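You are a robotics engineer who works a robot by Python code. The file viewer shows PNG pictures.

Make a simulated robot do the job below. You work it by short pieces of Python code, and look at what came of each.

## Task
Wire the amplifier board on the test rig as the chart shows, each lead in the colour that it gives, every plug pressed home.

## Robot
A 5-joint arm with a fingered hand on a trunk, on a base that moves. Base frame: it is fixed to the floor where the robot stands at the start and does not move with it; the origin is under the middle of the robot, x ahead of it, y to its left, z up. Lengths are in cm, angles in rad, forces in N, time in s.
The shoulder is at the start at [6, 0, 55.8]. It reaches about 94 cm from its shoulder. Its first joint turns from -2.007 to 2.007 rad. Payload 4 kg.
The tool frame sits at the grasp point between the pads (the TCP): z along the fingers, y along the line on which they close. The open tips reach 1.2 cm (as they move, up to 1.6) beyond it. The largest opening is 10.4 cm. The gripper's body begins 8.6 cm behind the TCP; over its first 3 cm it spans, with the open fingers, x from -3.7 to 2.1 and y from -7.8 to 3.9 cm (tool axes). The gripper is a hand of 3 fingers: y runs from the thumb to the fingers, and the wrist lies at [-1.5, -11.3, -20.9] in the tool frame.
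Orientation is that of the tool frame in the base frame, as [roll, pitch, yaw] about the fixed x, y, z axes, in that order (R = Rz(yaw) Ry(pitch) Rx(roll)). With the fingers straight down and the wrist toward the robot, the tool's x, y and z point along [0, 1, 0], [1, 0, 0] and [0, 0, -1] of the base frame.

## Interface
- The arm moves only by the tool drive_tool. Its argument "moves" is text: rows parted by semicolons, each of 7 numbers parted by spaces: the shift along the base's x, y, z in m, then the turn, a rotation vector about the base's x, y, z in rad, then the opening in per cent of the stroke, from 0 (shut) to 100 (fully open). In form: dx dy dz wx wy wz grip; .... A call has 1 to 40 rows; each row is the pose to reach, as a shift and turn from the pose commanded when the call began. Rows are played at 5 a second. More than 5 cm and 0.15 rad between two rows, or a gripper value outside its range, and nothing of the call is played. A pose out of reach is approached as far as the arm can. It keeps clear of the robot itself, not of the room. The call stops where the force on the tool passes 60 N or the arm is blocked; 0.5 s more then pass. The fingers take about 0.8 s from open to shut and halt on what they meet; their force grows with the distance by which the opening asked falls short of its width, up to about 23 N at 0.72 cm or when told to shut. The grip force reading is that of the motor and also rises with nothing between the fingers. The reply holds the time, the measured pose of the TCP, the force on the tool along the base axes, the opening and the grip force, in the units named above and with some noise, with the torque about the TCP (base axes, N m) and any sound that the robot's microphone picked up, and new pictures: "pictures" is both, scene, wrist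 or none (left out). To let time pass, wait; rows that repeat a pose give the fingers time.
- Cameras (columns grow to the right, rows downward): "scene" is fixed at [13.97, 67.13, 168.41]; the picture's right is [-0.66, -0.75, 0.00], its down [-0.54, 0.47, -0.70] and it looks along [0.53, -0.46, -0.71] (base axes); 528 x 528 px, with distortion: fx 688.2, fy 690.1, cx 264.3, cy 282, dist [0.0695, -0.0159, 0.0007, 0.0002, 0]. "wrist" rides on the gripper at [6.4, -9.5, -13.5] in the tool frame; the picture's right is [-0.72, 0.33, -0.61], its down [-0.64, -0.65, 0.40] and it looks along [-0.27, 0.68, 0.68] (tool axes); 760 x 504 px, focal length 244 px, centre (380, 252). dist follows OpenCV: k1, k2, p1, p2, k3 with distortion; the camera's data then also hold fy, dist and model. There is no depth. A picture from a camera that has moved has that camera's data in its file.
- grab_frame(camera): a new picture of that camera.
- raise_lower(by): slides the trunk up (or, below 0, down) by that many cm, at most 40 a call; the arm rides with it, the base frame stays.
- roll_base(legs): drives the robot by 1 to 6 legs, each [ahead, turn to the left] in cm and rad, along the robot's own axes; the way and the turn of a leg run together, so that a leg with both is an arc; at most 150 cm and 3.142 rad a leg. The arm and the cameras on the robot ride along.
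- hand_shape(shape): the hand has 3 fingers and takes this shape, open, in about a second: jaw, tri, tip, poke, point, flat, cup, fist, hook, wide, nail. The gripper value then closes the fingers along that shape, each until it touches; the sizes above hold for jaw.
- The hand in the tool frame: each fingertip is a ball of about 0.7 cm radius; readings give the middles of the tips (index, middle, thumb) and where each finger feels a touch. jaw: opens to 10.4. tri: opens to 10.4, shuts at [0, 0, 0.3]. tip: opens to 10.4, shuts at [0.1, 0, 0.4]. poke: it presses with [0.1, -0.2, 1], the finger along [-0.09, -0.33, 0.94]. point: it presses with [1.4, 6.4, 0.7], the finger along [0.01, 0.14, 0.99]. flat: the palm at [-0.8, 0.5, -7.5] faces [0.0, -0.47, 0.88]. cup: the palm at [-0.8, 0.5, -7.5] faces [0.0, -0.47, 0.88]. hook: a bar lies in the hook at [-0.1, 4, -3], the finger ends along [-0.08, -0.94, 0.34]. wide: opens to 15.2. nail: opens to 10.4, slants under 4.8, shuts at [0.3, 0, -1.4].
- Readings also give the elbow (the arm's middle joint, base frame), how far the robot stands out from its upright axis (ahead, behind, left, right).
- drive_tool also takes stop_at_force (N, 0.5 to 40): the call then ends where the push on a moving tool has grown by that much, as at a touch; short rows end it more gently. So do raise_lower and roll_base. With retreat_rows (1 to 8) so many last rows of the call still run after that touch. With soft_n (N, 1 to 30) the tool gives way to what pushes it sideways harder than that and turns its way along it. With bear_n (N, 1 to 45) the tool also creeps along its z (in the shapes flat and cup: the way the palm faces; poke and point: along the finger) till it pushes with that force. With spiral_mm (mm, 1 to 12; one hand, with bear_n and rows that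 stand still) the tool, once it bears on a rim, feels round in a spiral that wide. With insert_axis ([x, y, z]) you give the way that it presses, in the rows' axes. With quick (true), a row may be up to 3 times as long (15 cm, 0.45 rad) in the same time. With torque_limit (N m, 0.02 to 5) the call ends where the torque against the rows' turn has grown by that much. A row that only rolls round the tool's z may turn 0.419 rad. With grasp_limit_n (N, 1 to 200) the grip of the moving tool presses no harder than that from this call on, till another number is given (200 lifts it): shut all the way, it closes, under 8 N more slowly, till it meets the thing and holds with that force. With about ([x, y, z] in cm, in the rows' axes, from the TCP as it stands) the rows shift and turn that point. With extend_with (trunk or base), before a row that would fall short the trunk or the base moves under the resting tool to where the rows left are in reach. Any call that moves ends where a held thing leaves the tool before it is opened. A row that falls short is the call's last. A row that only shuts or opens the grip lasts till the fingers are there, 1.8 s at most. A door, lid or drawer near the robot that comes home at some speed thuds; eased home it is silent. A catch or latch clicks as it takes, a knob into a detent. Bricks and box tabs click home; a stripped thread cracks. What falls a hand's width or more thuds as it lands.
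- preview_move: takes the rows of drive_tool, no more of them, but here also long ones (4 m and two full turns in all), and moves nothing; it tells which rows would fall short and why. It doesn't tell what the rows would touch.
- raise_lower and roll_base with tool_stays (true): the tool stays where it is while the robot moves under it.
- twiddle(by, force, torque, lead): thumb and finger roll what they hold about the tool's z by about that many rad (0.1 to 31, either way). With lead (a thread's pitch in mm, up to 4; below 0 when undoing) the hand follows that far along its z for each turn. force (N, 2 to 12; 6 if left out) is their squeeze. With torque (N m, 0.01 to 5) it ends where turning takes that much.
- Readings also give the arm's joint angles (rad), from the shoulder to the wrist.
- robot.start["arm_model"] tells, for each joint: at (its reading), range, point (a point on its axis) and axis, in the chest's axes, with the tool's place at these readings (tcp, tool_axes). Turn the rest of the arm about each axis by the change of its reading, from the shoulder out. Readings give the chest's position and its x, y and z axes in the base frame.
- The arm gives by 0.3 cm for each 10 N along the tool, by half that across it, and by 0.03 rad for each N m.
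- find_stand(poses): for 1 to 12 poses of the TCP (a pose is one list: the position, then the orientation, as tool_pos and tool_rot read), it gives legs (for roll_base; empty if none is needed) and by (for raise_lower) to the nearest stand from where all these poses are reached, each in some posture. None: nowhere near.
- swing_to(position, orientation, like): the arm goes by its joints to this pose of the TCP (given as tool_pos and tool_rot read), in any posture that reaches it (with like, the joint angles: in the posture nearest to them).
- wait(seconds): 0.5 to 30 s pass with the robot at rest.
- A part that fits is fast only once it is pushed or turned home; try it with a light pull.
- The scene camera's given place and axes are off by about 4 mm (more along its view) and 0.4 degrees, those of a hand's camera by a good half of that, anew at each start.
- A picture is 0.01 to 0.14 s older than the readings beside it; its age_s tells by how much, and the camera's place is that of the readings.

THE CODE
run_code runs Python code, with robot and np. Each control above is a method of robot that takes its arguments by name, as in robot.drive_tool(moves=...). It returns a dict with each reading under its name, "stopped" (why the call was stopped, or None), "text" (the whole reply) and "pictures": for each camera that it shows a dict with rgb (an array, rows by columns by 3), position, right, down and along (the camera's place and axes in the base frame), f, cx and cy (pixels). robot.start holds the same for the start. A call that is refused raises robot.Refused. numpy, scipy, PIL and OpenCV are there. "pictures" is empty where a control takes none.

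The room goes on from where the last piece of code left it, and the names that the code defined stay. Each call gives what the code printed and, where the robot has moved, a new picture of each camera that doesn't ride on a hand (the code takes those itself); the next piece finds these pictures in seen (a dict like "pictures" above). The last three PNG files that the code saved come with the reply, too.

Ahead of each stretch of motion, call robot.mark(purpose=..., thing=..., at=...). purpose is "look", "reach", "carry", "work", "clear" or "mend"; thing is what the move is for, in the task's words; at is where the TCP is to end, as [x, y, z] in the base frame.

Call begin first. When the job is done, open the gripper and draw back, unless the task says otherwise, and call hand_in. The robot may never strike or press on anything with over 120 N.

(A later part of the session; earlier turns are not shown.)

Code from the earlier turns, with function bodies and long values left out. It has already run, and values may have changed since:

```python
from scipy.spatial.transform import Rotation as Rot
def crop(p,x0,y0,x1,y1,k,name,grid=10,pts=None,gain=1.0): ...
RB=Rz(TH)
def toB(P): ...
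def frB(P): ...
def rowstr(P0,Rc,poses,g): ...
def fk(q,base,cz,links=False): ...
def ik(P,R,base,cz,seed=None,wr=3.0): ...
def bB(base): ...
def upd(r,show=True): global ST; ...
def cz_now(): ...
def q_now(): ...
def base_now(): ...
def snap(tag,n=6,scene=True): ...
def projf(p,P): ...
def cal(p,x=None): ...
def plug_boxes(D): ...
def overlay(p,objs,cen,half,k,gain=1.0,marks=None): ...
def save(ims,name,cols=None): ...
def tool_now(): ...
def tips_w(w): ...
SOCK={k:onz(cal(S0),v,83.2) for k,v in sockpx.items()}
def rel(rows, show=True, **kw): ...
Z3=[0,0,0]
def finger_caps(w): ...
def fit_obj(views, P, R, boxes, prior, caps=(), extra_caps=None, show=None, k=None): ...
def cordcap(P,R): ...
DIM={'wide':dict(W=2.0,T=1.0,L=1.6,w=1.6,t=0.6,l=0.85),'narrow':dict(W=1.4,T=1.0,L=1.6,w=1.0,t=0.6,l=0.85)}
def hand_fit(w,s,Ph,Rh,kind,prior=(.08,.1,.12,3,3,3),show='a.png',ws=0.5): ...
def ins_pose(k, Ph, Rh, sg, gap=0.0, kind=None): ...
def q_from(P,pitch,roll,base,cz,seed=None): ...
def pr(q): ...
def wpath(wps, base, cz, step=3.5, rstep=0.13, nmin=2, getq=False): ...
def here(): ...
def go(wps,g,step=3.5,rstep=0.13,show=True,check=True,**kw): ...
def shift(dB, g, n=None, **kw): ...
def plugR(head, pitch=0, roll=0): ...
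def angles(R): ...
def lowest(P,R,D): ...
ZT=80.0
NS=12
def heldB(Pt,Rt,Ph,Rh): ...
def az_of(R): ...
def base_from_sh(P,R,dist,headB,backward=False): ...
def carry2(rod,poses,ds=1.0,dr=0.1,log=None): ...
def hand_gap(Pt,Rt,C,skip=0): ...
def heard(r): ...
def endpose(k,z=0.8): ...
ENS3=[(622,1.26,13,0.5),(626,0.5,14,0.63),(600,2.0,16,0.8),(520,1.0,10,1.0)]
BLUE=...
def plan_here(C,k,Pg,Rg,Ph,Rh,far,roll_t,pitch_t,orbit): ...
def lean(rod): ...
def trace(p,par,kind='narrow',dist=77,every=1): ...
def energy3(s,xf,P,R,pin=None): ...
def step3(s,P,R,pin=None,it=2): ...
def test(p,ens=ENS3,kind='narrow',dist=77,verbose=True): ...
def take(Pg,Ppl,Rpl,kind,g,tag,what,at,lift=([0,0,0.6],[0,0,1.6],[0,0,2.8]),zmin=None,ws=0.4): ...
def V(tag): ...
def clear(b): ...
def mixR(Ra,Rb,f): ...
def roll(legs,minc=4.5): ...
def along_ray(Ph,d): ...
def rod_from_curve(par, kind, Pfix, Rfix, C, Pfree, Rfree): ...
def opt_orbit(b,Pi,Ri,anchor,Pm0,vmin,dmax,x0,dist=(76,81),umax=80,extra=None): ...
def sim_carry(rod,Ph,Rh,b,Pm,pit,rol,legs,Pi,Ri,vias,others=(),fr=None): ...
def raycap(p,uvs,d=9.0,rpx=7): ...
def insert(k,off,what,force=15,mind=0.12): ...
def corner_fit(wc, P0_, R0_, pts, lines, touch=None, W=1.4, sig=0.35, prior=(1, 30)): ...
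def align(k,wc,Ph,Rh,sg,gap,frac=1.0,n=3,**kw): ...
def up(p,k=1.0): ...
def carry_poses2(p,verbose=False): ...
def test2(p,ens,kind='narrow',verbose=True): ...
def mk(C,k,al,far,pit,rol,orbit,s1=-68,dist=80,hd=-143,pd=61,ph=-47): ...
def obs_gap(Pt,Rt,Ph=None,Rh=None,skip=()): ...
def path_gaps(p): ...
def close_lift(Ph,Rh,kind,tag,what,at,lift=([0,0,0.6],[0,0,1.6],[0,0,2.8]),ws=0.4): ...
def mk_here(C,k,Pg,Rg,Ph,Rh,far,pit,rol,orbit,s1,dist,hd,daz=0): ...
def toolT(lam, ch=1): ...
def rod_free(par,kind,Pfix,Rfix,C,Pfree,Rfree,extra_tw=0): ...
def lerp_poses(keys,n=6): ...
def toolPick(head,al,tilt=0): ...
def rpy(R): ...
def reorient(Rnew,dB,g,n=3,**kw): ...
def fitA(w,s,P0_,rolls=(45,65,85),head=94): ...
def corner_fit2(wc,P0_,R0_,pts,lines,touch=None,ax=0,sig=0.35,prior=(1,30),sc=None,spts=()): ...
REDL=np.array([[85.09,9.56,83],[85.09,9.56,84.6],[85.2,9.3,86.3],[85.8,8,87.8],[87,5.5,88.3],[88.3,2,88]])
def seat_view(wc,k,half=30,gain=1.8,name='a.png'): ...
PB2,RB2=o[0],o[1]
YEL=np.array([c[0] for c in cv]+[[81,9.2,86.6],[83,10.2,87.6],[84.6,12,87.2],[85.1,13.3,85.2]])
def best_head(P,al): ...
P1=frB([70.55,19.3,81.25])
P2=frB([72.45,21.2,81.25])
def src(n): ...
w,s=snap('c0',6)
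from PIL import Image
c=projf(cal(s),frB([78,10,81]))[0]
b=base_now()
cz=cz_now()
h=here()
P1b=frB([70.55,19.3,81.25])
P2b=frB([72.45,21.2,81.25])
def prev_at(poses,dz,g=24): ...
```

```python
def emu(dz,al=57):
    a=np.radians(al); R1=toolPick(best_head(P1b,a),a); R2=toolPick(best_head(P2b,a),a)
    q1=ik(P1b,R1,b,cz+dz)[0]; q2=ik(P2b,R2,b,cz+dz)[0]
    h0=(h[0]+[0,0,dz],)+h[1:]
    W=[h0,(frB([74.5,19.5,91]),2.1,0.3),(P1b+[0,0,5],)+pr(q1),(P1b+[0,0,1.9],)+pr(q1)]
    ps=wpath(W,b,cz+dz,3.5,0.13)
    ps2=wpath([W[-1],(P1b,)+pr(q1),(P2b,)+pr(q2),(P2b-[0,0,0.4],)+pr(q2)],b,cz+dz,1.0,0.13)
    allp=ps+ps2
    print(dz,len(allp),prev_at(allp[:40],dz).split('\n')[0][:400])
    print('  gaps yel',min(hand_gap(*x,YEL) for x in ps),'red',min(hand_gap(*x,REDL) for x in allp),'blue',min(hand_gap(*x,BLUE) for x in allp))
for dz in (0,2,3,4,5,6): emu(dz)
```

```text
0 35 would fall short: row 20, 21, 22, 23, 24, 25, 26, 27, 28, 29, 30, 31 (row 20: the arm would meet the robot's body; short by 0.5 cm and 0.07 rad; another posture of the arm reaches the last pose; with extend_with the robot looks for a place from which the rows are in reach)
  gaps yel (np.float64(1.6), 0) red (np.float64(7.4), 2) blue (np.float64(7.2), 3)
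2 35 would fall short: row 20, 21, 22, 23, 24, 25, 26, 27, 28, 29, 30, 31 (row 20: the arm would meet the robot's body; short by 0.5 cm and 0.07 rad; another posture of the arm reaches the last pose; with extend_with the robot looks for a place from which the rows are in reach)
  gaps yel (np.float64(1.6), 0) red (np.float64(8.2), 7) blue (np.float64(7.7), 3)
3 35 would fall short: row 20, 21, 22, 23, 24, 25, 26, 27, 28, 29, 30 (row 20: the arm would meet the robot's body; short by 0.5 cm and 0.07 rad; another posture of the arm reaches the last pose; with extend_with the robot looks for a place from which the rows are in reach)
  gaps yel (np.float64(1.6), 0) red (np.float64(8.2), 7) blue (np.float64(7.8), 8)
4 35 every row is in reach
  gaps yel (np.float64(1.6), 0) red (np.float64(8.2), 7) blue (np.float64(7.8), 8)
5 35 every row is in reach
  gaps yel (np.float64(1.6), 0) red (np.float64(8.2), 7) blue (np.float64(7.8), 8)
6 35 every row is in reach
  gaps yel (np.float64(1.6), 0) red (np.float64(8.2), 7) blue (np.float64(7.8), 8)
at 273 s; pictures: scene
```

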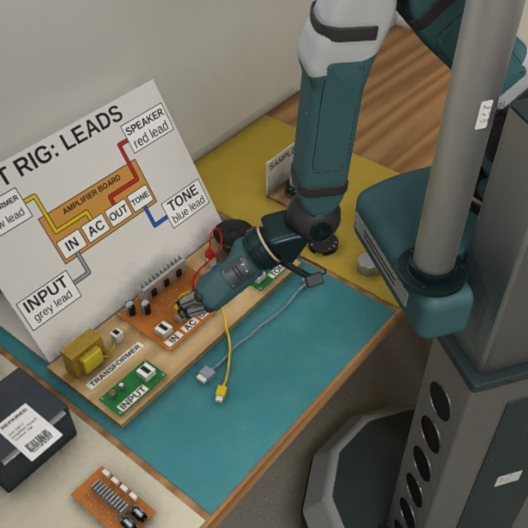

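```python
robot.mark(purpose='reach',thing='free plug of the yellow lead',at=[float(x) for x in P1b])
upd(robot.raise_lower(by=5),False); print(cz_now(),toB(tool_now()[0]))
b=base_now(); cz=cz_now()
AL=np.radians(58); R1=toolPick(best_head(P1b,AL),AL); q1=ik(P1b,R1,b,cz)[0]
r=go([(frB([74.5,19.5,91]),2.1,0.3),(P1b+[0,0,5],)+pr(q1),(P1b+[0,0,1.9],)+pr(q1)],[22,25],show=False)
w,s=snap('hover yB',8)
print(ST['width'],ST['force'],ST.get('touch'),cz_now())
o=fit_obj([(cal(w),1)],PB2,RB2,plug_boxes(DIM['narrow']),(.25,.25,.25,.5,3,.5),caps=finger_caps(w),extra_caps=cordcap,k=600)
P_,R_=o[0],o[1]; d=P_-cal(w)['position']; P_=P_+d*(PB2[2]-P_[2])/d[2]
print('wrist says',toB(P_),angles(R_),'was',toB(PB2),angles(RB2),o[4])
ob=[(P_,R_,plug_boxes(DIM['narrow']),(255,0,255))]
save([o[5][0],overlay(cal(s),ob,P_,25,12,marks=tips_w(w))],'a.png')
Image.fromarray(up(w,1.6)).save('b.png')
```

```text
120.33 [79.721 15.409 95.633]
rows 26 stopped None off target (bench) [-0.026  0.083  0.099] [0.044 0.071 0.157]
2.76 [0.0, 0.0, 0.4] None 120.33
wrist says [70.413 19.556 80.592] [112.527  -0.375  -0.684] was [70.507 19.603 80.592] [118.032  -0.73   -0.948] [19.4]
at 279 s; pictures: scene, a.png, b.png
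```

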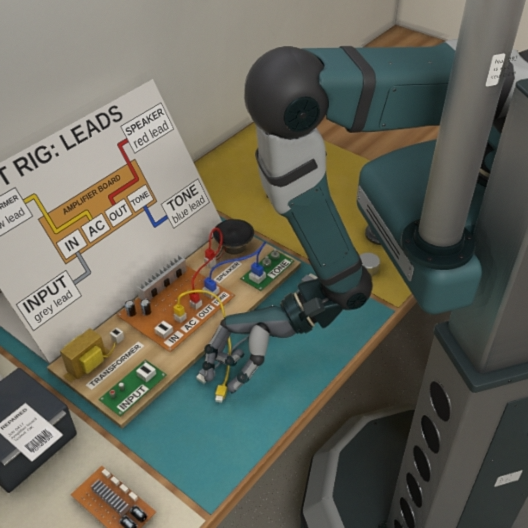

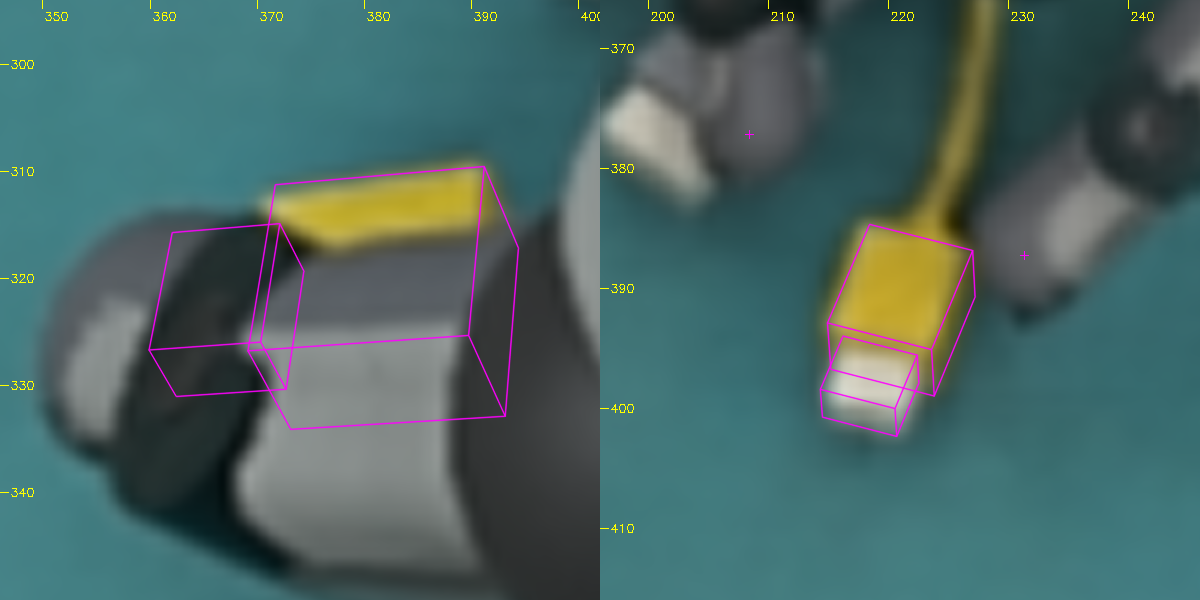

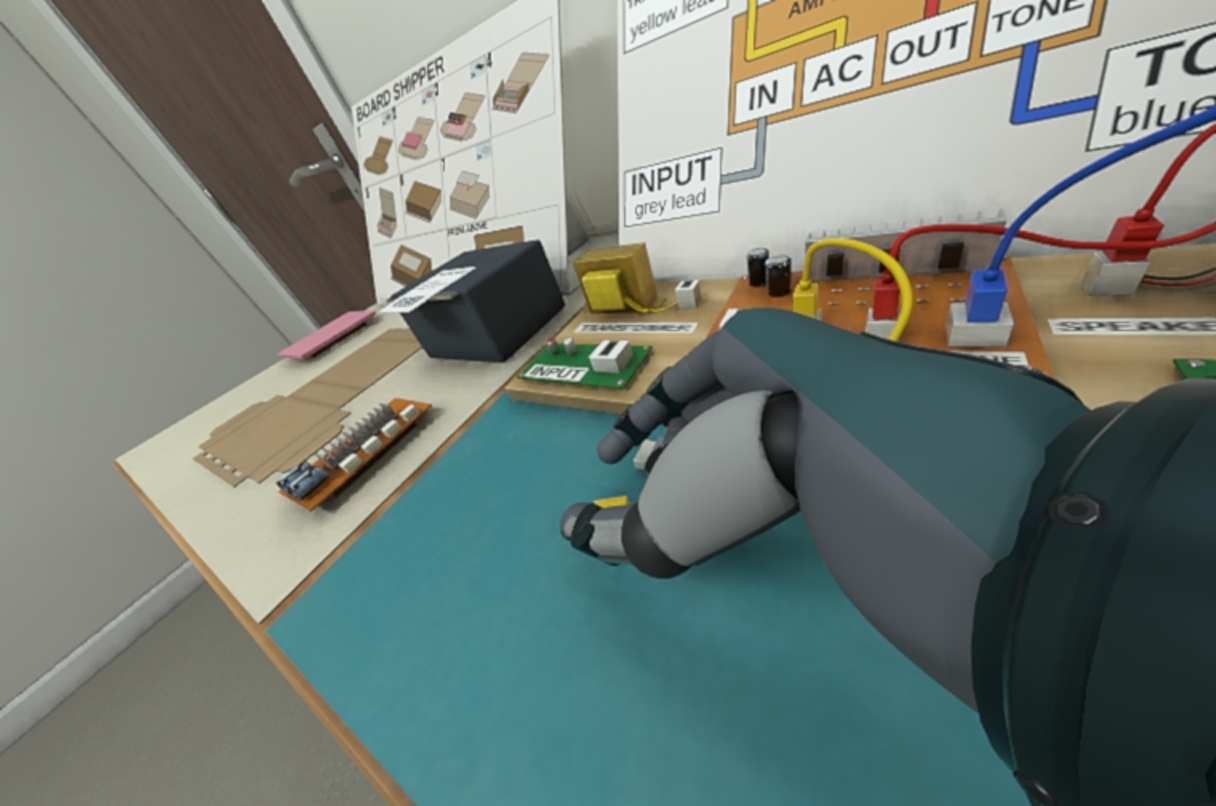

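```python
P,R=tool_now(); pB=toB(P)
A=np.array([70.6,19.0,81.28]); B_=np.array([72.4,20.95,81.28])
robot.mark(purpose='reach',thing='free plug of the yellow lead',at=[float(x) for x in frB(B_)])
pts=[A+[0,0,1.1],A+[0,0,0.4],A+[0.05,0.05,0.05]]+[A+(B_-A)*t for t in (0.2,0.42,0.64,0.84,1.0)]
gs=[25,25,25,19,19,19,19,19]
h=here(); q1=q_from(h[0],h[1],h[2],b,cz,q_now()); p1,Ra=fk(q1,b,cz); rows=[]
for p_,g in zip(pts,gs):
    q2=q_from(frB(p_),h[1],h[2],b,cz,q_now()); p2,Rb_=fk(q2,b,cz)
    rows.append((frB(p_-pB),Rot.from_matrix(Rb_@Ra.T).as_rotvec(),g))
r=rel(rows,show=False,stop_at_force=3)
print(r['stopped'],toB(tool_now()[0]),ST['width'],ST['force'],ST.get('touch'),heard(r))
w,s=snap('swept yB',8)
Pguess=frB([72.2,21.1,80.55]); Rguess=plugR(np.radians(101))
o=fit_obj([(cal(w),1),(cal(s),0.7)],Pguess,Rguess,plug_boxes(DIM['narrow']),(.4,.1,.4,4,10,6),caps=finger_caps(w),extra_caps=cordcap,k=600)
P_,R_=o[0],o[1]; print(toB(P_),angles(R_),o[3],o[4])
ob=[(P_,R_,plug_boxes(DIM['narrow']),(255,0,255))]
save([o[5][0],overlay(cal(w),[],P_,35,600/70),overlay(cal(s),ob,P_,25,12,marks=tips_w(w)),overlay(cal(s),[],P_,25,12)],'a.png',cols=2)
```

```text
None [72.501 20.878 81.227] 1.89 [0.5, 0.2, 1.0] [[0.05, 0.7, 0.23], None, [-0.03, -0.75, 0.27]] []
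[72.31  21.249 80.54 ] [104.138   1.22   -1.839] [0.019 0.019 0.01  0.575 0.829 1.339] [12.0, 12.0]
at 282 s; pictures: scene, a.png
```

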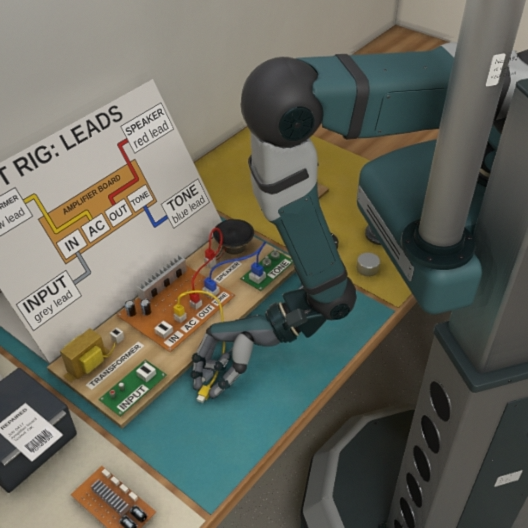

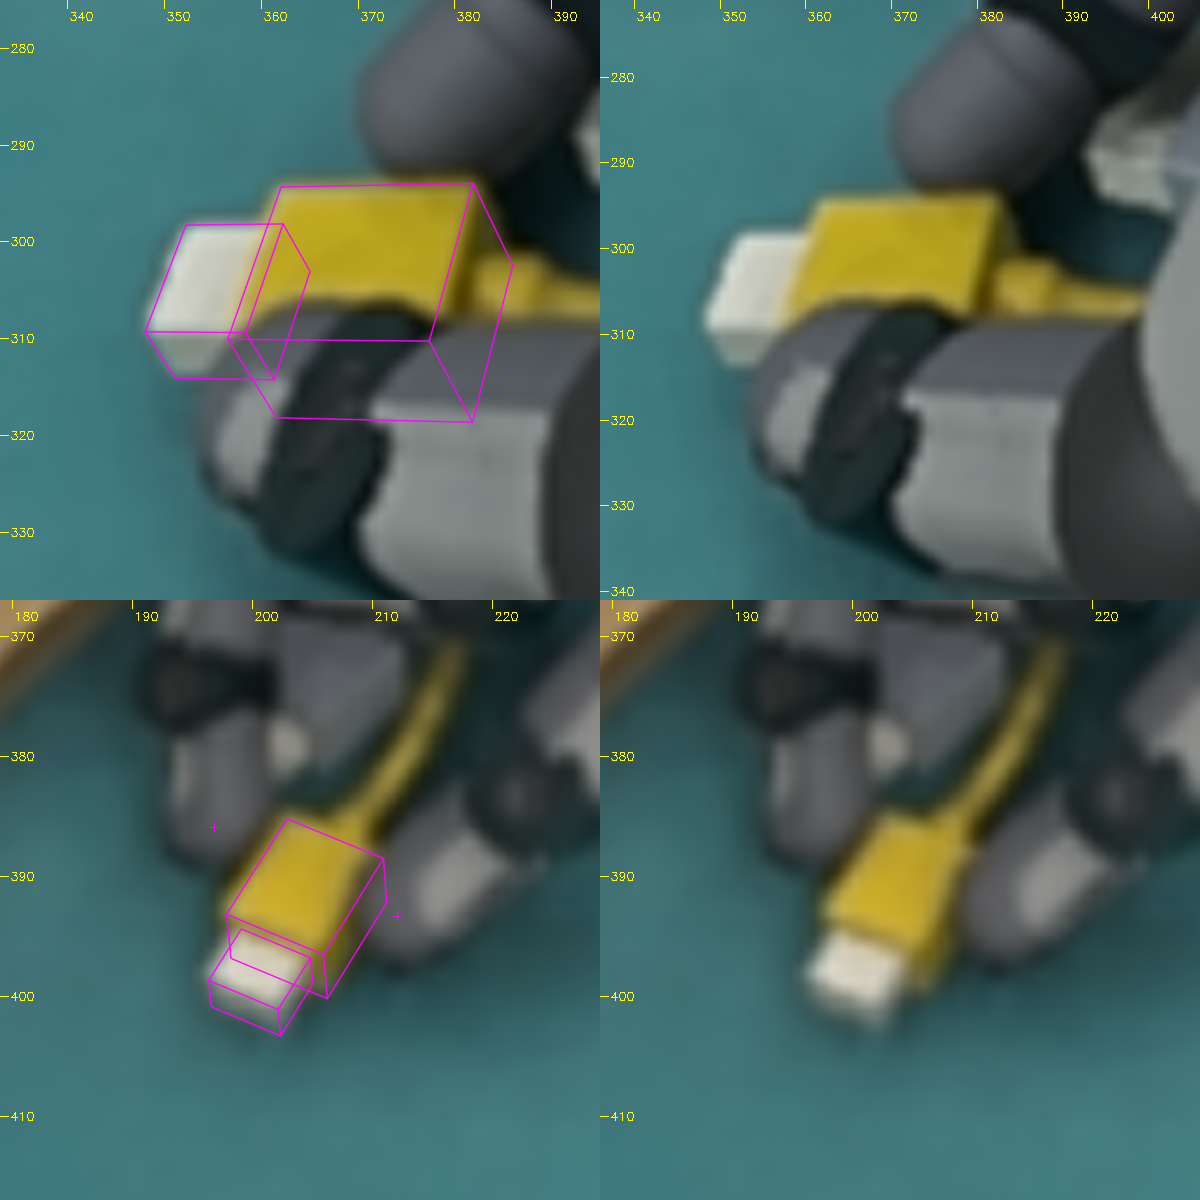

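```python
PB3,RB3=P_,R_
P,R=tool_now(); print(ST['gripper_force'],ST['fingertips'])
for t in (ST['touch'][0],ST['touch'][2]): print((RB3.T@(P+R@np.array(t)-PB3)).round(2))
for t in (ST['fingertips'][0],ST['fingertips'][2]): print('tip',(RB3.T@(P+R@np.array(t)-PB3)).round(2), toB(P+R@np.array(t)))
print(ZT, lowest(PB3,RB3,DIM['narrow']))
Image.fromarray(up(w,1.6)).save('b.png')
```

```text
2.5 [[0.13, 1.3, 0.3], [-0.82, -0.32, -5.44], [0.08, -1.48, 0.25]]
[-0.83  0.58 -0.27]
[ 0.61  0.53 -0.13]
tip [-1.44  0.59 -0.23] [73.743 21.382 81.181]
tip [ 1.33  0.66 -0.01] [71.001 20.919 81.158]
80.0 80.00078416850528
at 282 s; pictures: b.png
```

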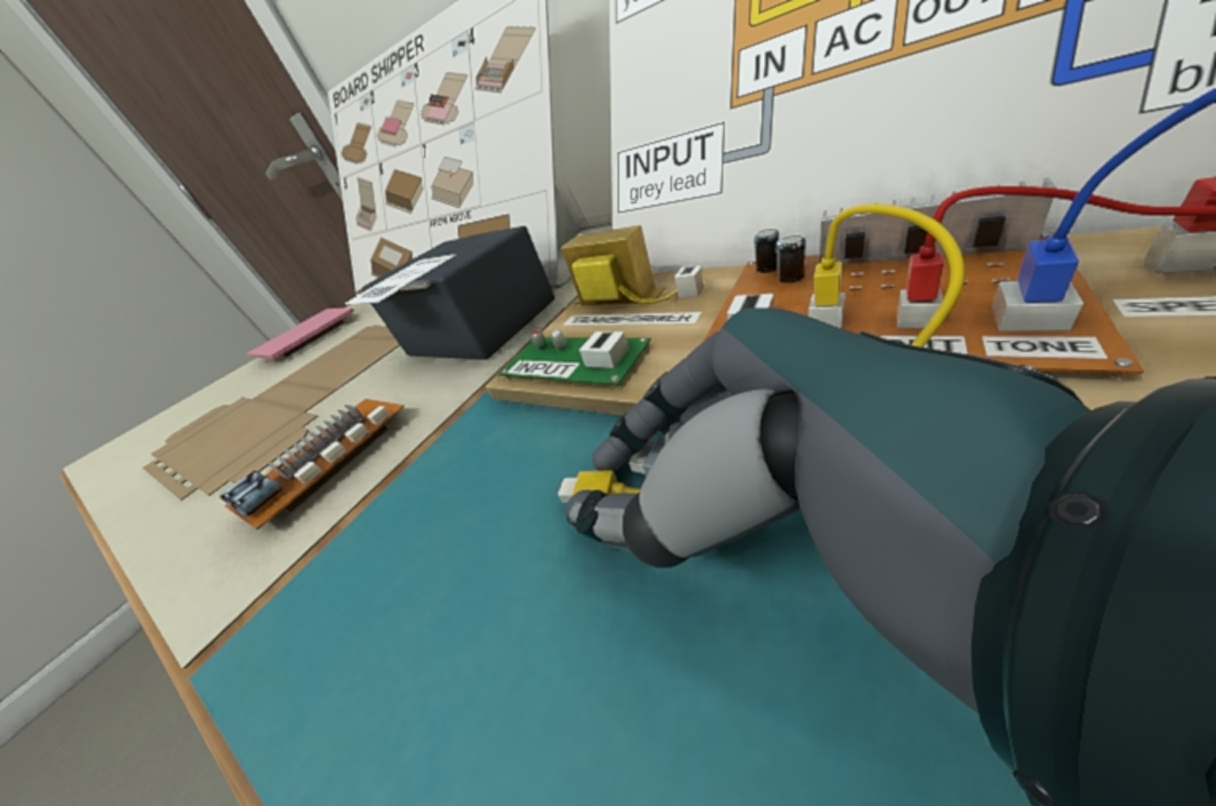

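```python
P0t=tool_now()[0]
r=rel([(Z3,Z3,23)]+[(np.array([0,0,-z]),Z3,23) for z in (0.1,0.2,0.28,0.35,0.42,0.42)],show=False,stop_at_force=2.5)
print(r['stopped'],toB(tool_now()[0]),ST['width'],ST['force'],ST.get('touch'),ST['fingertips'])
P,R=tool_now()
for t in (ST['fingertips'][0],ST['fingertips'][2]): print('tip',(RB3.T@(P+R@np.array(t)-PB3)).round(2), toB(P+R@np.array(t)))
w,s=snap('low yB',8)
o=fit_obj([(cal(w),1),(cal(s),0.7)],PB3,RB3,plug_boxes(DIM['narrow']),(.2,.1,.2,3,5,4),caps=finger_caps(w),extra_caps=cordcap,k=600,show='a.png')
P_,R_=o[0],o[1]; print(toB(P_),angles(R_),o[3],o[4])
```

```text
stopped in row 4: the force on the tool changed by as much as was asked; the commanded pose now lies on the row's line, as far along as the tool got [72.514 20.881 81.224] 2.49 [-0.2, -0.1, -0.9] None [[-0.02, 1.9, 0.37], [-0.86, -0.33, -4.57], [-0.02, -1.96, 0.32]]
tip [-2.04  0.4  -0.31] [74.352 21.45  81.014]
tip [1.8  0.55 0.05] [70.537 20.86  81.031]
[72.357 21.287 80.475] [105.976  -0.811  -1.113] [0.013 0.015 0.01  0.358 0.397 0.784] [9.2, 13.6]
at 284 s; pictures: scene, a.png
```

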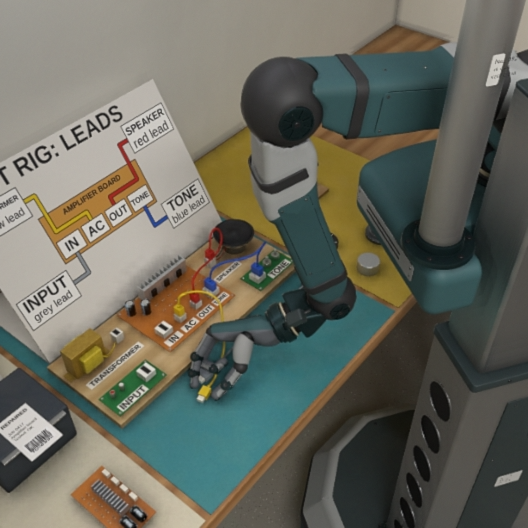

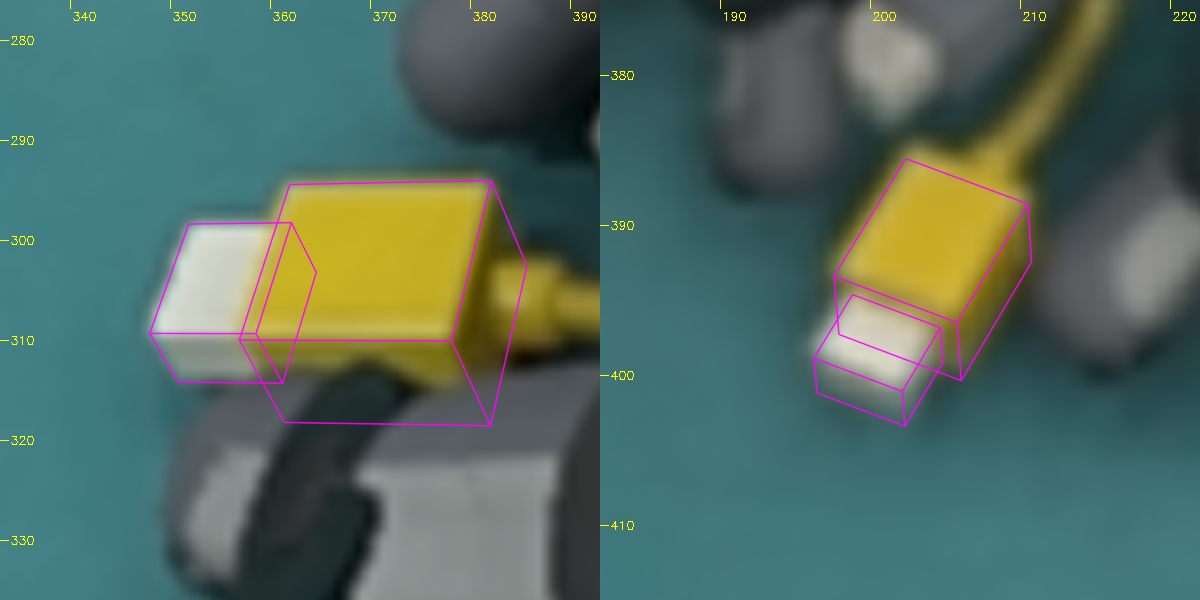

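```python
PB3,RB3=P_+[0,0,80.52-P_[2]],R_
r=rel([(Z3,Z3,0)],show=False,grasp_limit_n=1.5); print(ST['width'],ST['gripper_force'],ST.get('touch'),ST['force'],toB(tool_now()[0]))
r=rel([(np.array([0,0,-z]),Z3,0) for z in (0.1,0.2,0.3,0.38,0.38)],show=False,stop_at_force=6)
print(r['stopped'],toB(tool_now()[0]),ST['width'],ST['gripper_force'],ST['force'],ST.get('touch'),ST['fingertips'])
P,R=tool_now()
w,s=snap('slid yB',8)
o=fit_obj([(cal(w),1),(cal(s),0.7)],PB3,RB3,plug_boxes(DIM['narrow']),(.2,.1,.2,3,5,4),caps=finger_caps(w),extra_caps=cordcap,k=600,show='a.png')
P_,R_=o[0],o[1]; print(toB(P_),angles(R_),o[3],o[4])
for t in (ST['fingertips'][0],ST['fingertips'][2]): print('tip',(R_.T@(P+R@np.array(t)-P_)).round(2), toB(P+R@np.array(t)))
```

```text
1.12 1.9 [[0.0, 0.8, 0.42], None, [0.04, -0.58, 0.46]] [-0.3, 0.5, -0.3] [72.511 20.896 81.234]
stopped in row 4: the force on the tool changed by as much as was asked; the commanded pose now lies on the row's line, as far along as the tool got [72.534 20.911 81.189] 1.19 1.5 [0.3, -0.3, 1.8] [[0.0, 0.82, 0.31], [-1.67, 2.76, -2.67], [0.03, -0.65, 0.44]] [[0.03, 1.35, 0.34], [-0.89, -0.25, -5.0], [-0.04, -1.15, 0.33]]
[72.498 21.301 80.523] [104.626   1.289  -2.65 ] [0.023 0.022 0.01  0.685 1.087 1.525] [9.4, 10.1]
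tip [-1.33  0.45 -0.25] [73.827 21.404 81.037]
tip [ 1.15  0.51 -0.01] [71.359 21.003 80.975]
at 286 s; pictures: scene, a.png
```

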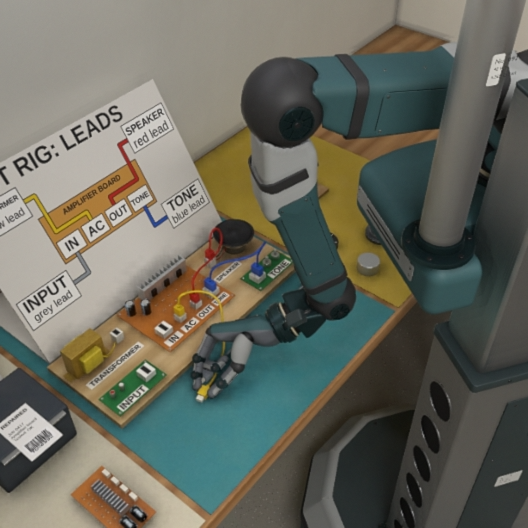

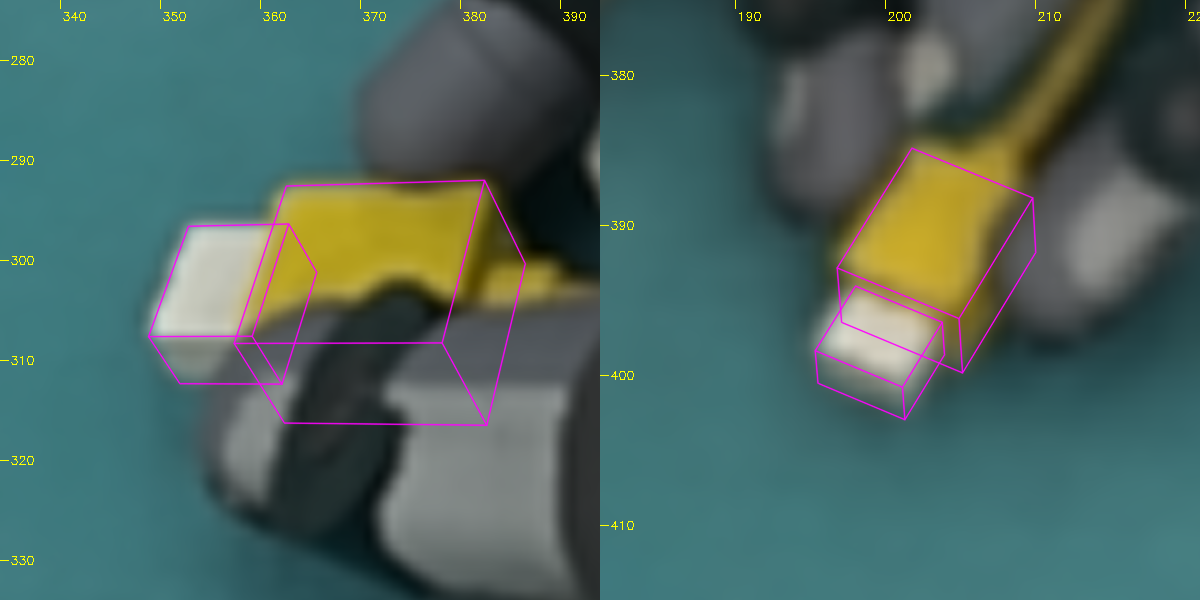

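```python
robot.mark(purpose='reach',thing='free plug of the yellow lead (lower pinch)',at=[float(x) for x in tool_now()[0]+frB([0.3,2.3,-0.25])])
r=shift(np.array([[0.05,0.3,0.12],[0.15,1.1,0.15],[0.27,1.9,0.12],[0.3,2.3,0.02],[0.3,2.3,-0.1],[0.3,2.3,-0.2],[0.3,2.3,-0.3],[0.3,2.3,-0.38],[0.3,2.3,-0.38]]),0,show=False,stop_at_force=6.5)
print(r['stopped'],toB(tool_now()[0]),ST['width'],ST['gripper_force'],ST['force'],ST.get('touch'),ST['fingertips'])
P,R=tool_now()
w,s=snap('slid2 yB',8)
o=fit_obj([(cal(w),1),(cal(s),0.7)],P_+frB([0.3,2.3,0]),R_,plug_boxes(DIM['narrow']),(.2,.1,.2,4,5,4),caps=finger_caps(w),extra_caps=cordcap,k=600,show='a.png')
P_,R_=o[0],o[1]; print(toB(P_),angles(R_),o[3],o[4])
for t in (ST['fingertips'][0],ST['fingertips'][2]): print('tip',(R_.T@(P+R@np.array(t)-P_)).round(2), toB(P+R@np.array(t)))
```

```text
None [72.742 23.085 81.016] 1.2 1.3 [-0.3, -1.4, 4.1] [[0.07, 0.78, 0.38], None, [-0.18, -0.95, 0.73]] [[0.03, 1.35, 0.34], [-0.89, -0.25, -5.0], [0.12, -1.21, 0.3]]
[72.793 23.551 80.441] [103.492   0.619  -3.301] [0.025 0.027 0.013 0.957 1.104 1.417] [9.6, 9.8]
tip [-1.23  0.35 -0.24] [74.025 23.605 80.861]
tip [ 1.31  0.59 -0.04] [71.497 23.202 80.959]
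at 288 s; pictures: scene, a.png
```

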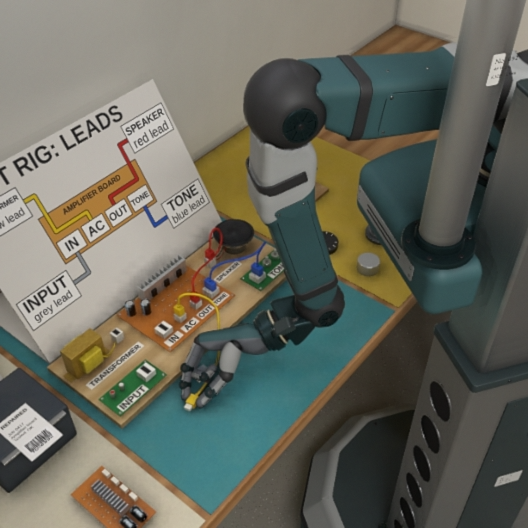

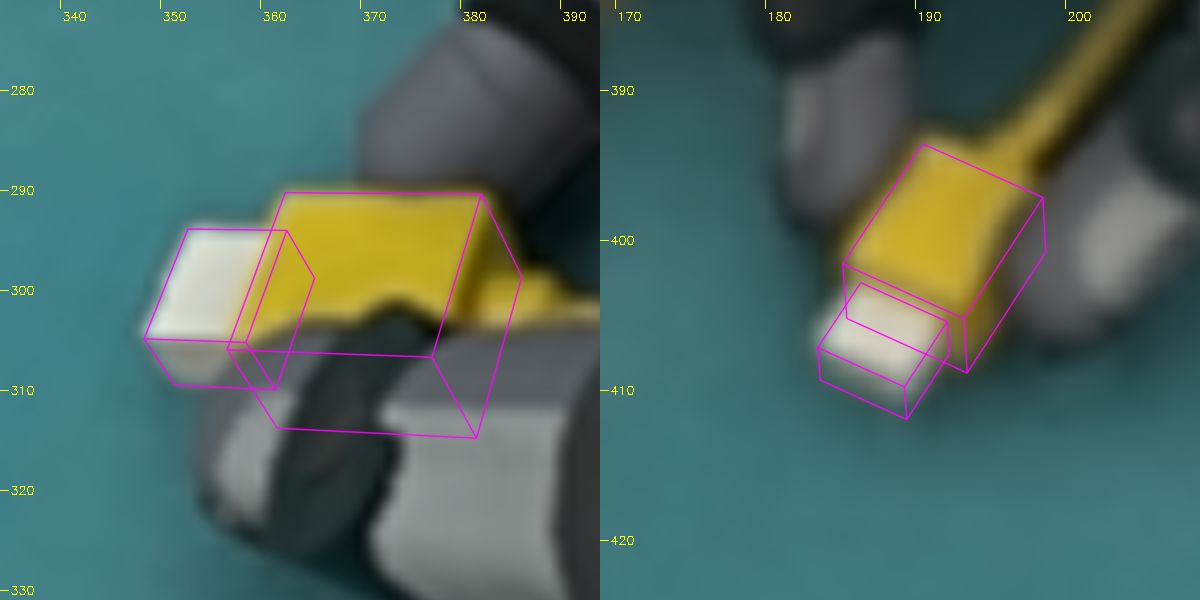

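```python
P,R=tool_now(); PB4=P_+[0,0,80.5-P_[2]]*np.array([0,0,0.5]); Ph,Rh=R.T@(PB4-P),R.T@R_
r=rel([(Z3,Z3,0),(Z3,Z3,0)],show=False,grasp_limit_n=10); print(ST['width'],ST['gripper_force'],ST.get('touch'),ST['force'])
robot.mark(purpose='carry',thing='yellow lead, second plug, to the TRANSFORMER socket',at=[float(x) for x in SOCK['TRANS']+[0,0,1.0]])
shift([[0,0,0.6],[0.1,0.1,1.6],[0.3,0.3,2.8]],0,show=False); print(ST['stopped'],ST['width'],ST['gripper_force'],ST.get('touch'),ST['fingertips'])
w,s=snap('lift yB',8)
Ph,Rh=hand_fit(w,s,Ph,Rh,'narrow',prior=(.08,.15,.15,5,4,4),ws=0.4)
for t in (ST['fingertips'][0],ST['fingertips'][2],ST['touch'][0],ST['touch'][2]): print((Rh.T@(np.array(t)-Ph)).round(2))
Pi,Ri=ins_pose('TRANS',Ph,Rh,1); print(toB(Pi),az_of(Ri), angles(tool_now()[1]@Rh))
```

```text
0.94 10.0 [[-0.03, 0.79, 0.4], None, [0.04, -0.7, 0.56]] [0.7, -0.5, 3.2]
None 0.92 10.3 [[0.05, 0.86, 0.41], None, [0.03, -0.62, 0.34]] [[0.11, 1.25, 0.39], [-0.9, -0.29, -5.75], [-0.02, -1.12, 0.3]]
moved in hand [ 0.049 -0.07  -0.024  0.232  1.423  1.365] sd [0.028 0.03  0.018 0.734 1.082 1.424] [9.6, 13.1]
[-1.17  0.46 -0.15]
[ 1.2   0.48 -0.07]
[-0.78  0.42 -0.13]
[ 0.7   0.49 -0.06]
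[90.175 23.32  85.077] (np.float64(-33.84055838521004), np.float64(38.51586834106116)) [104.801   0.95   -1.791]
at 290 s; pictures: scene, a.png
```

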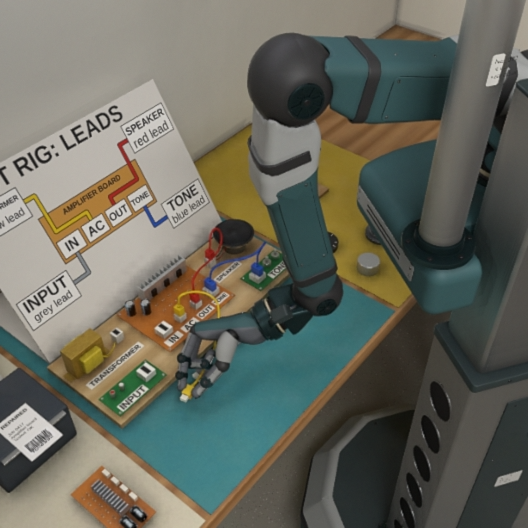

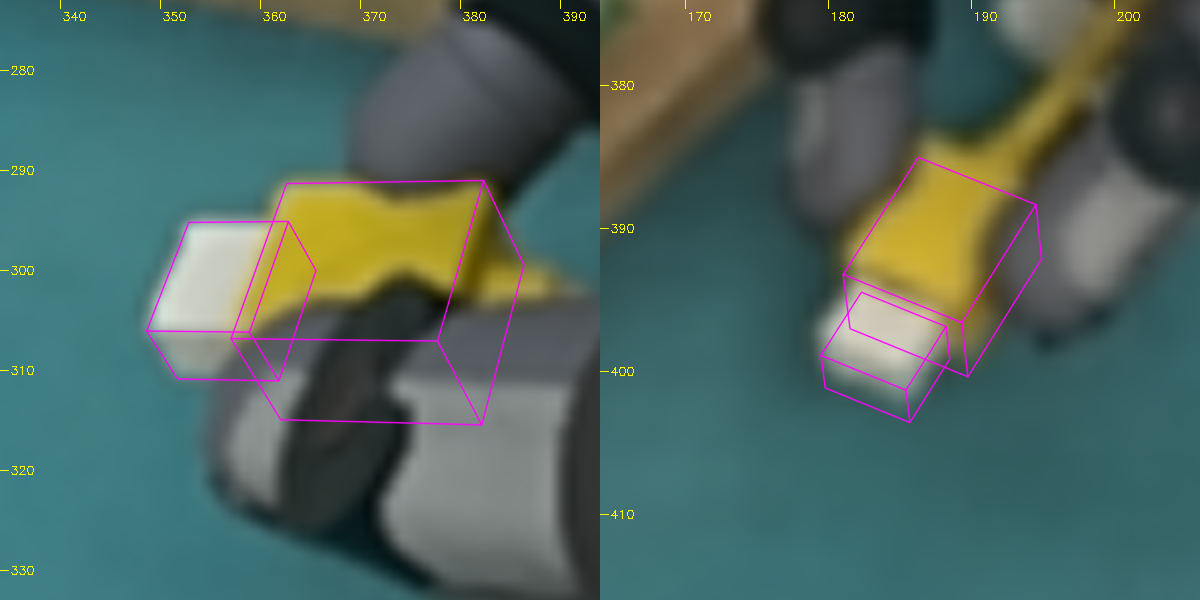

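```python
b=base_now(); cz=cz_now(); print(bB(b))
for dist in (68,72,76,80,84):
    print(dist,[(hd,np.round(clear(base_from_sh(Pi,Ri,dist,hd)),1)[2].item(),ik(Pi,Ri,base_from_sh(Pi,Ri,dist,hd),cz)[0].round(2)[[0,1,2,3]].tolist(),round(ik(Pi,Ri,base_from_sh(Pi,Ri,dist,hd),cz)[1],2)) for hd in (-110,-125,-140)])
prI=pr(ik(Pi,Ri,base_from_sh(Pi,Ri,76,-125),cz)[0]); print(prI)
anchor=toB(SOCK['AC'])[:2]
for x0 in ([-40,-0.3,-60,-1.2],[-70,-1.0,-30,-0.5],[-20,0.0,-80,-1.5]):
    opt_orbit(b,Pi,Ri,anchor,np.array([84,28.]),17,19,x0,dist=(70,84),umax=89)
```

```text
[ 44.775 -16.946 -33.604]
68 [(-110, -1.1, [-1.33, 1.07, 1.65, -0.47], np.float64(0.0)), (-125, -1.9, [-1.59, 1.07, 1.65, -0.47], np.float64(0.0)), (-140, -2.3, [-1.85, 1.07, 1.65, -0.47], np.float64(0.0))]
72 [(-110, 0.9, [-1.33, 1.14, 1.47, -0.37], np.float64(0.0)), (-125, -0.1, [-1.59, 1.14, 1.47, -0.37], np.float64(0.0)), (-140, -0.7, [-1.85, 1.14, 1.47, -0.37], np.float64(0.0))]
76 [(-110, 3.3, [-1.33, 1.22, 1.27, -0.25], np.float64(0.0)), (-125, 2.2, [-1.59, 1.22, 1.27, -0.25], np.float64(0.0)), (-140, 1.4, [-1.85, 1.22, 1.27, -0.25], np.float64(0.0))]
80 [(-110, 5.9, [-1.33, 1.33, 1.03, -0.11], np.float64(0.0)), (-125, 4.7, [-1.59, 1.33, 1.03, -0.11], np.float64(0.0)), (-140, 3.9, [-1.85, 1.33, 1.03, -0.11], np.float64(0.0))]
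84 [(-110, 5.9, [-1.33, 1.49, 0.68, 0.08], np.float64(0.0)), (-125, 7.6, [-1.59, 1.49, 0.68, 0.08], np.float64(0.0)), (-140, 6.6, [-1.85, 1.49, 0.68, 0.08], np.float64(0.0))]
(np.float64(2.2431826031963498), np.float64(-0.7167139506036376))
!! unreachable [90.175 23.32  85.077] [-1.674  1.695  0.214  0.334 -0.717] 23.767939062365752
!! unreachable [90.175 23.32  85.077] [-1.674  1.695  0.214  0.334 -0.717] 23.767942855437404
!! unreachable [90.175 23.32  85.077] [-1.674  1.695  0.214  0.334 -0.717] 23.76793403387544
!! unreachable [90.175 23.32  85.077] [-1.674  1.695  0.214  0.334 -0.717] 23.767941821086232
!! unreachable [90.175 23.32  85.077] [-1.674  1.695  0.214  0.334 -0.717] 23.76793648596605
!! unreachable [90.175 23.32  85.077] [-1.674  1.695  0.214  0.334 -0.717] 23.767939062365752
!! unreachable [90.175 23.32  85.077] [-1.674  1.695  0.214  0.334 -0.717] 23.767939062365752
cost 13.5 [[-44.32, -0.712], [-58.051, -0.843]] Pm [89.  31.2] end [  27.67    73.875 -122.732] clear [ 9.312 20.967  6.446  6.862] q (array([-1.552,  1.404,  0.857, -0.018, -0.717]), np.float64(3.023694331278572e-08), array([-0.001,  0.001, -0.002]))
    [[89.0, 31.2], [88.4, 29.9], [87.6, 28.6], [86.6, 27.5], [85.5, 26.5], [84.2, 25.7], [82.4, 26.1], [80.7, 26.8], [79.1, 27.7], [77.7, 28.9], [76.5, 30.4]]
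cost 13.5 [[-44.312, -0.712], [-58.059, -0.844]] Pm [89.  31.2] end [  27.67    73.875 -122.734] clear [ 9.312 20.967  6.446  6.862] q (array([-1.552,  1.404,  0.857, -0.018, -0.717]), np.float64(3.024271275083725e-08), array([-0.001,  0.001, -0.002]))
    [[89.0, 31.2], [88.4, 29.9], [87.6, 28.6], [86.6, 27.5], [85.5, 26.5], [84.2, 25.7], [82.4, 26.1], [80.7, 26.8], [79.1, 27.7], [77.7, 28.9], [76.5, 30.4]]
!! unreachable [90.175 23.32  85.077] [-1.683  1.699  0.214  0.33  -0.717] 16.5050297299153
!! unreachable [90.175 23.32  85.077] [-1.683  1.699  0.214  0.33  -0.717] 16.505031370516775
!! unreachable [90.175 23.32  85.077] [-1.683  1.699  0.214  0.33  -0.717] 16.505034184221188
!! unreachable [90.175 23.32  85.077] [-1.683  1.699  0.214  0.33  -0.717] 16.50503339913869
!! unreachable [90.175 23.32  85.077] [-1.683  1.699  0.214  0.33  -0.717] 16.5050261517759
!! unreachable [90.175 23.32  85.077] [-1.683  1.699  0.214  0.33  -0.717] 16.5050297299153
!! unreachable [90.175 23.32  85.077] [-1.683  1.699  0.214  0.33  -0.717] 16.5050297299153
cost 13.5 [[-44.3, -0.712], [-58.072, -0.844]] Pm [89.  31.2] end [  27.67    73.875 -122.735] clear [ 9.312 20.967  6.446  6.862] q (array([-1.552,  1.404,  0.857, -0.018, -0.717]), np.float64(3.024106632541491e-08), array([-0.001,  0.001, -0.002]))
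    [[89.0, 31.2], [88.4, 29.9], [87.6, 28.6], [86.6, 27.5], [85.5, 26.5], [84.2, 25.7], [82.4, 26.1], [80.7, 26.8], [79.1, 27.7], [77.7, 28.9], [76.5, 30.4]]
at 290 s; pictures: none, as the robot has not moved
```

```python
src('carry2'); 
Pfix,Rfix=endpose('AC')
print(Pfix,Rfix.round(2))
C=YEL[::-1].copy(); C[0]=[85.07,13.37,84.6]
rods=[]
for par in ENS3[:2]:
    rod=rod_from_curve(par,'narrow',Pfix,Rfix,C,toB(PB2),RB.T@RB2)
    cur=heldB(*tool_now(),Ph,Rh)
    rod=carry2(rod,[(toB(PB3),RB.T@RB3),(toB(PB4),RB.T@R_),cur]); rods.append(rod)
    print(rod.prev[:NS+1].round(1).tolist())
w,s=V('lift yB')
ims=[]
for p in (cal(s),cal(w)):
    c=projf(p,frB([79,14,85]))[0]; hf=60 if 'dist' in p else 160
    ims.append(crop(p,int(c[0]-hf),int(c[1]-hf),int(c[0]+hf),int(c[1]+hf),600/2/hf,None,grid=0,gain=1.3,pts=projf(p,rods[0].prev[:NS+1]@RB.T)))
save(ims,'a.png')
```

```text
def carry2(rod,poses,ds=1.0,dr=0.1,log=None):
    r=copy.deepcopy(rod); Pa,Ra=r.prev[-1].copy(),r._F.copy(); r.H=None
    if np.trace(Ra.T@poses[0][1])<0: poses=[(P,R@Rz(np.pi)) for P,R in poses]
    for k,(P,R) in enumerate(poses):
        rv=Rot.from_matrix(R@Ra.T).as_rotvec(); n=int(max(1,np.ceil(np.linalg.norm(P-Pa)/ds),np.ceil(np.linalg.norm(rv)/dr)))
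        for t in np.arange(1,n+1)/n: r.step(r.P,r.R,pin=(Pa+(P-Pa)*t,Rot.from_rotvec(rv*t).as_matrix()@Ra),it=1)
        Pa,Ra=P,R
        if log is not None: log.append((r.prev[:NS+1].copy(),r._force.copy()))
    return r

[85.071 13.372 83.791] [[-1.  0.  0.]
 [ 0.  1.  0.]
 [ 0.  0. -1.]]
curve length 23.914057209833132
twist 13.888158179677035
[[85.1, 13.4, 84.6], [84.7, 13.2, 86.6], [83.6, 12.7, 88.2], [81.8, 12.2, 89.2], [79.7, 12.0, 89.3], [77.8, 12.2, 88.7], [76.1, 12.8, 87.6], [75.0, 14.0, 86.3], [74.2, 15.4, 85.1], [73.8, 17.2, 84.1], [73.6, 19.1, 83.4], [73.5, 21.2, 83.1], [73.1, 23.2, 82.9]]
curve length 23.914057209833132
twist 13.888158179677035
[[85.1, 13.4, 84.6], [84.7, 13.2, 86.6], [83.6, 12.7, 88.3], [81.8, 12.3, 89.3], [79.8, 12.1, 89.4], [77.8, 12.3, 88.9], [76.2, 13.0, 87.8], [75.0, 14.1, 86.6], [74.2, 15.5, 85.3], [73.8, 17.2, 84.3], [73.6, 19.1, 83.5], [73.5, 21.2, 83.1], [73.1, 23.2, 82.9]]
at 290 s; pictures: a.png
```

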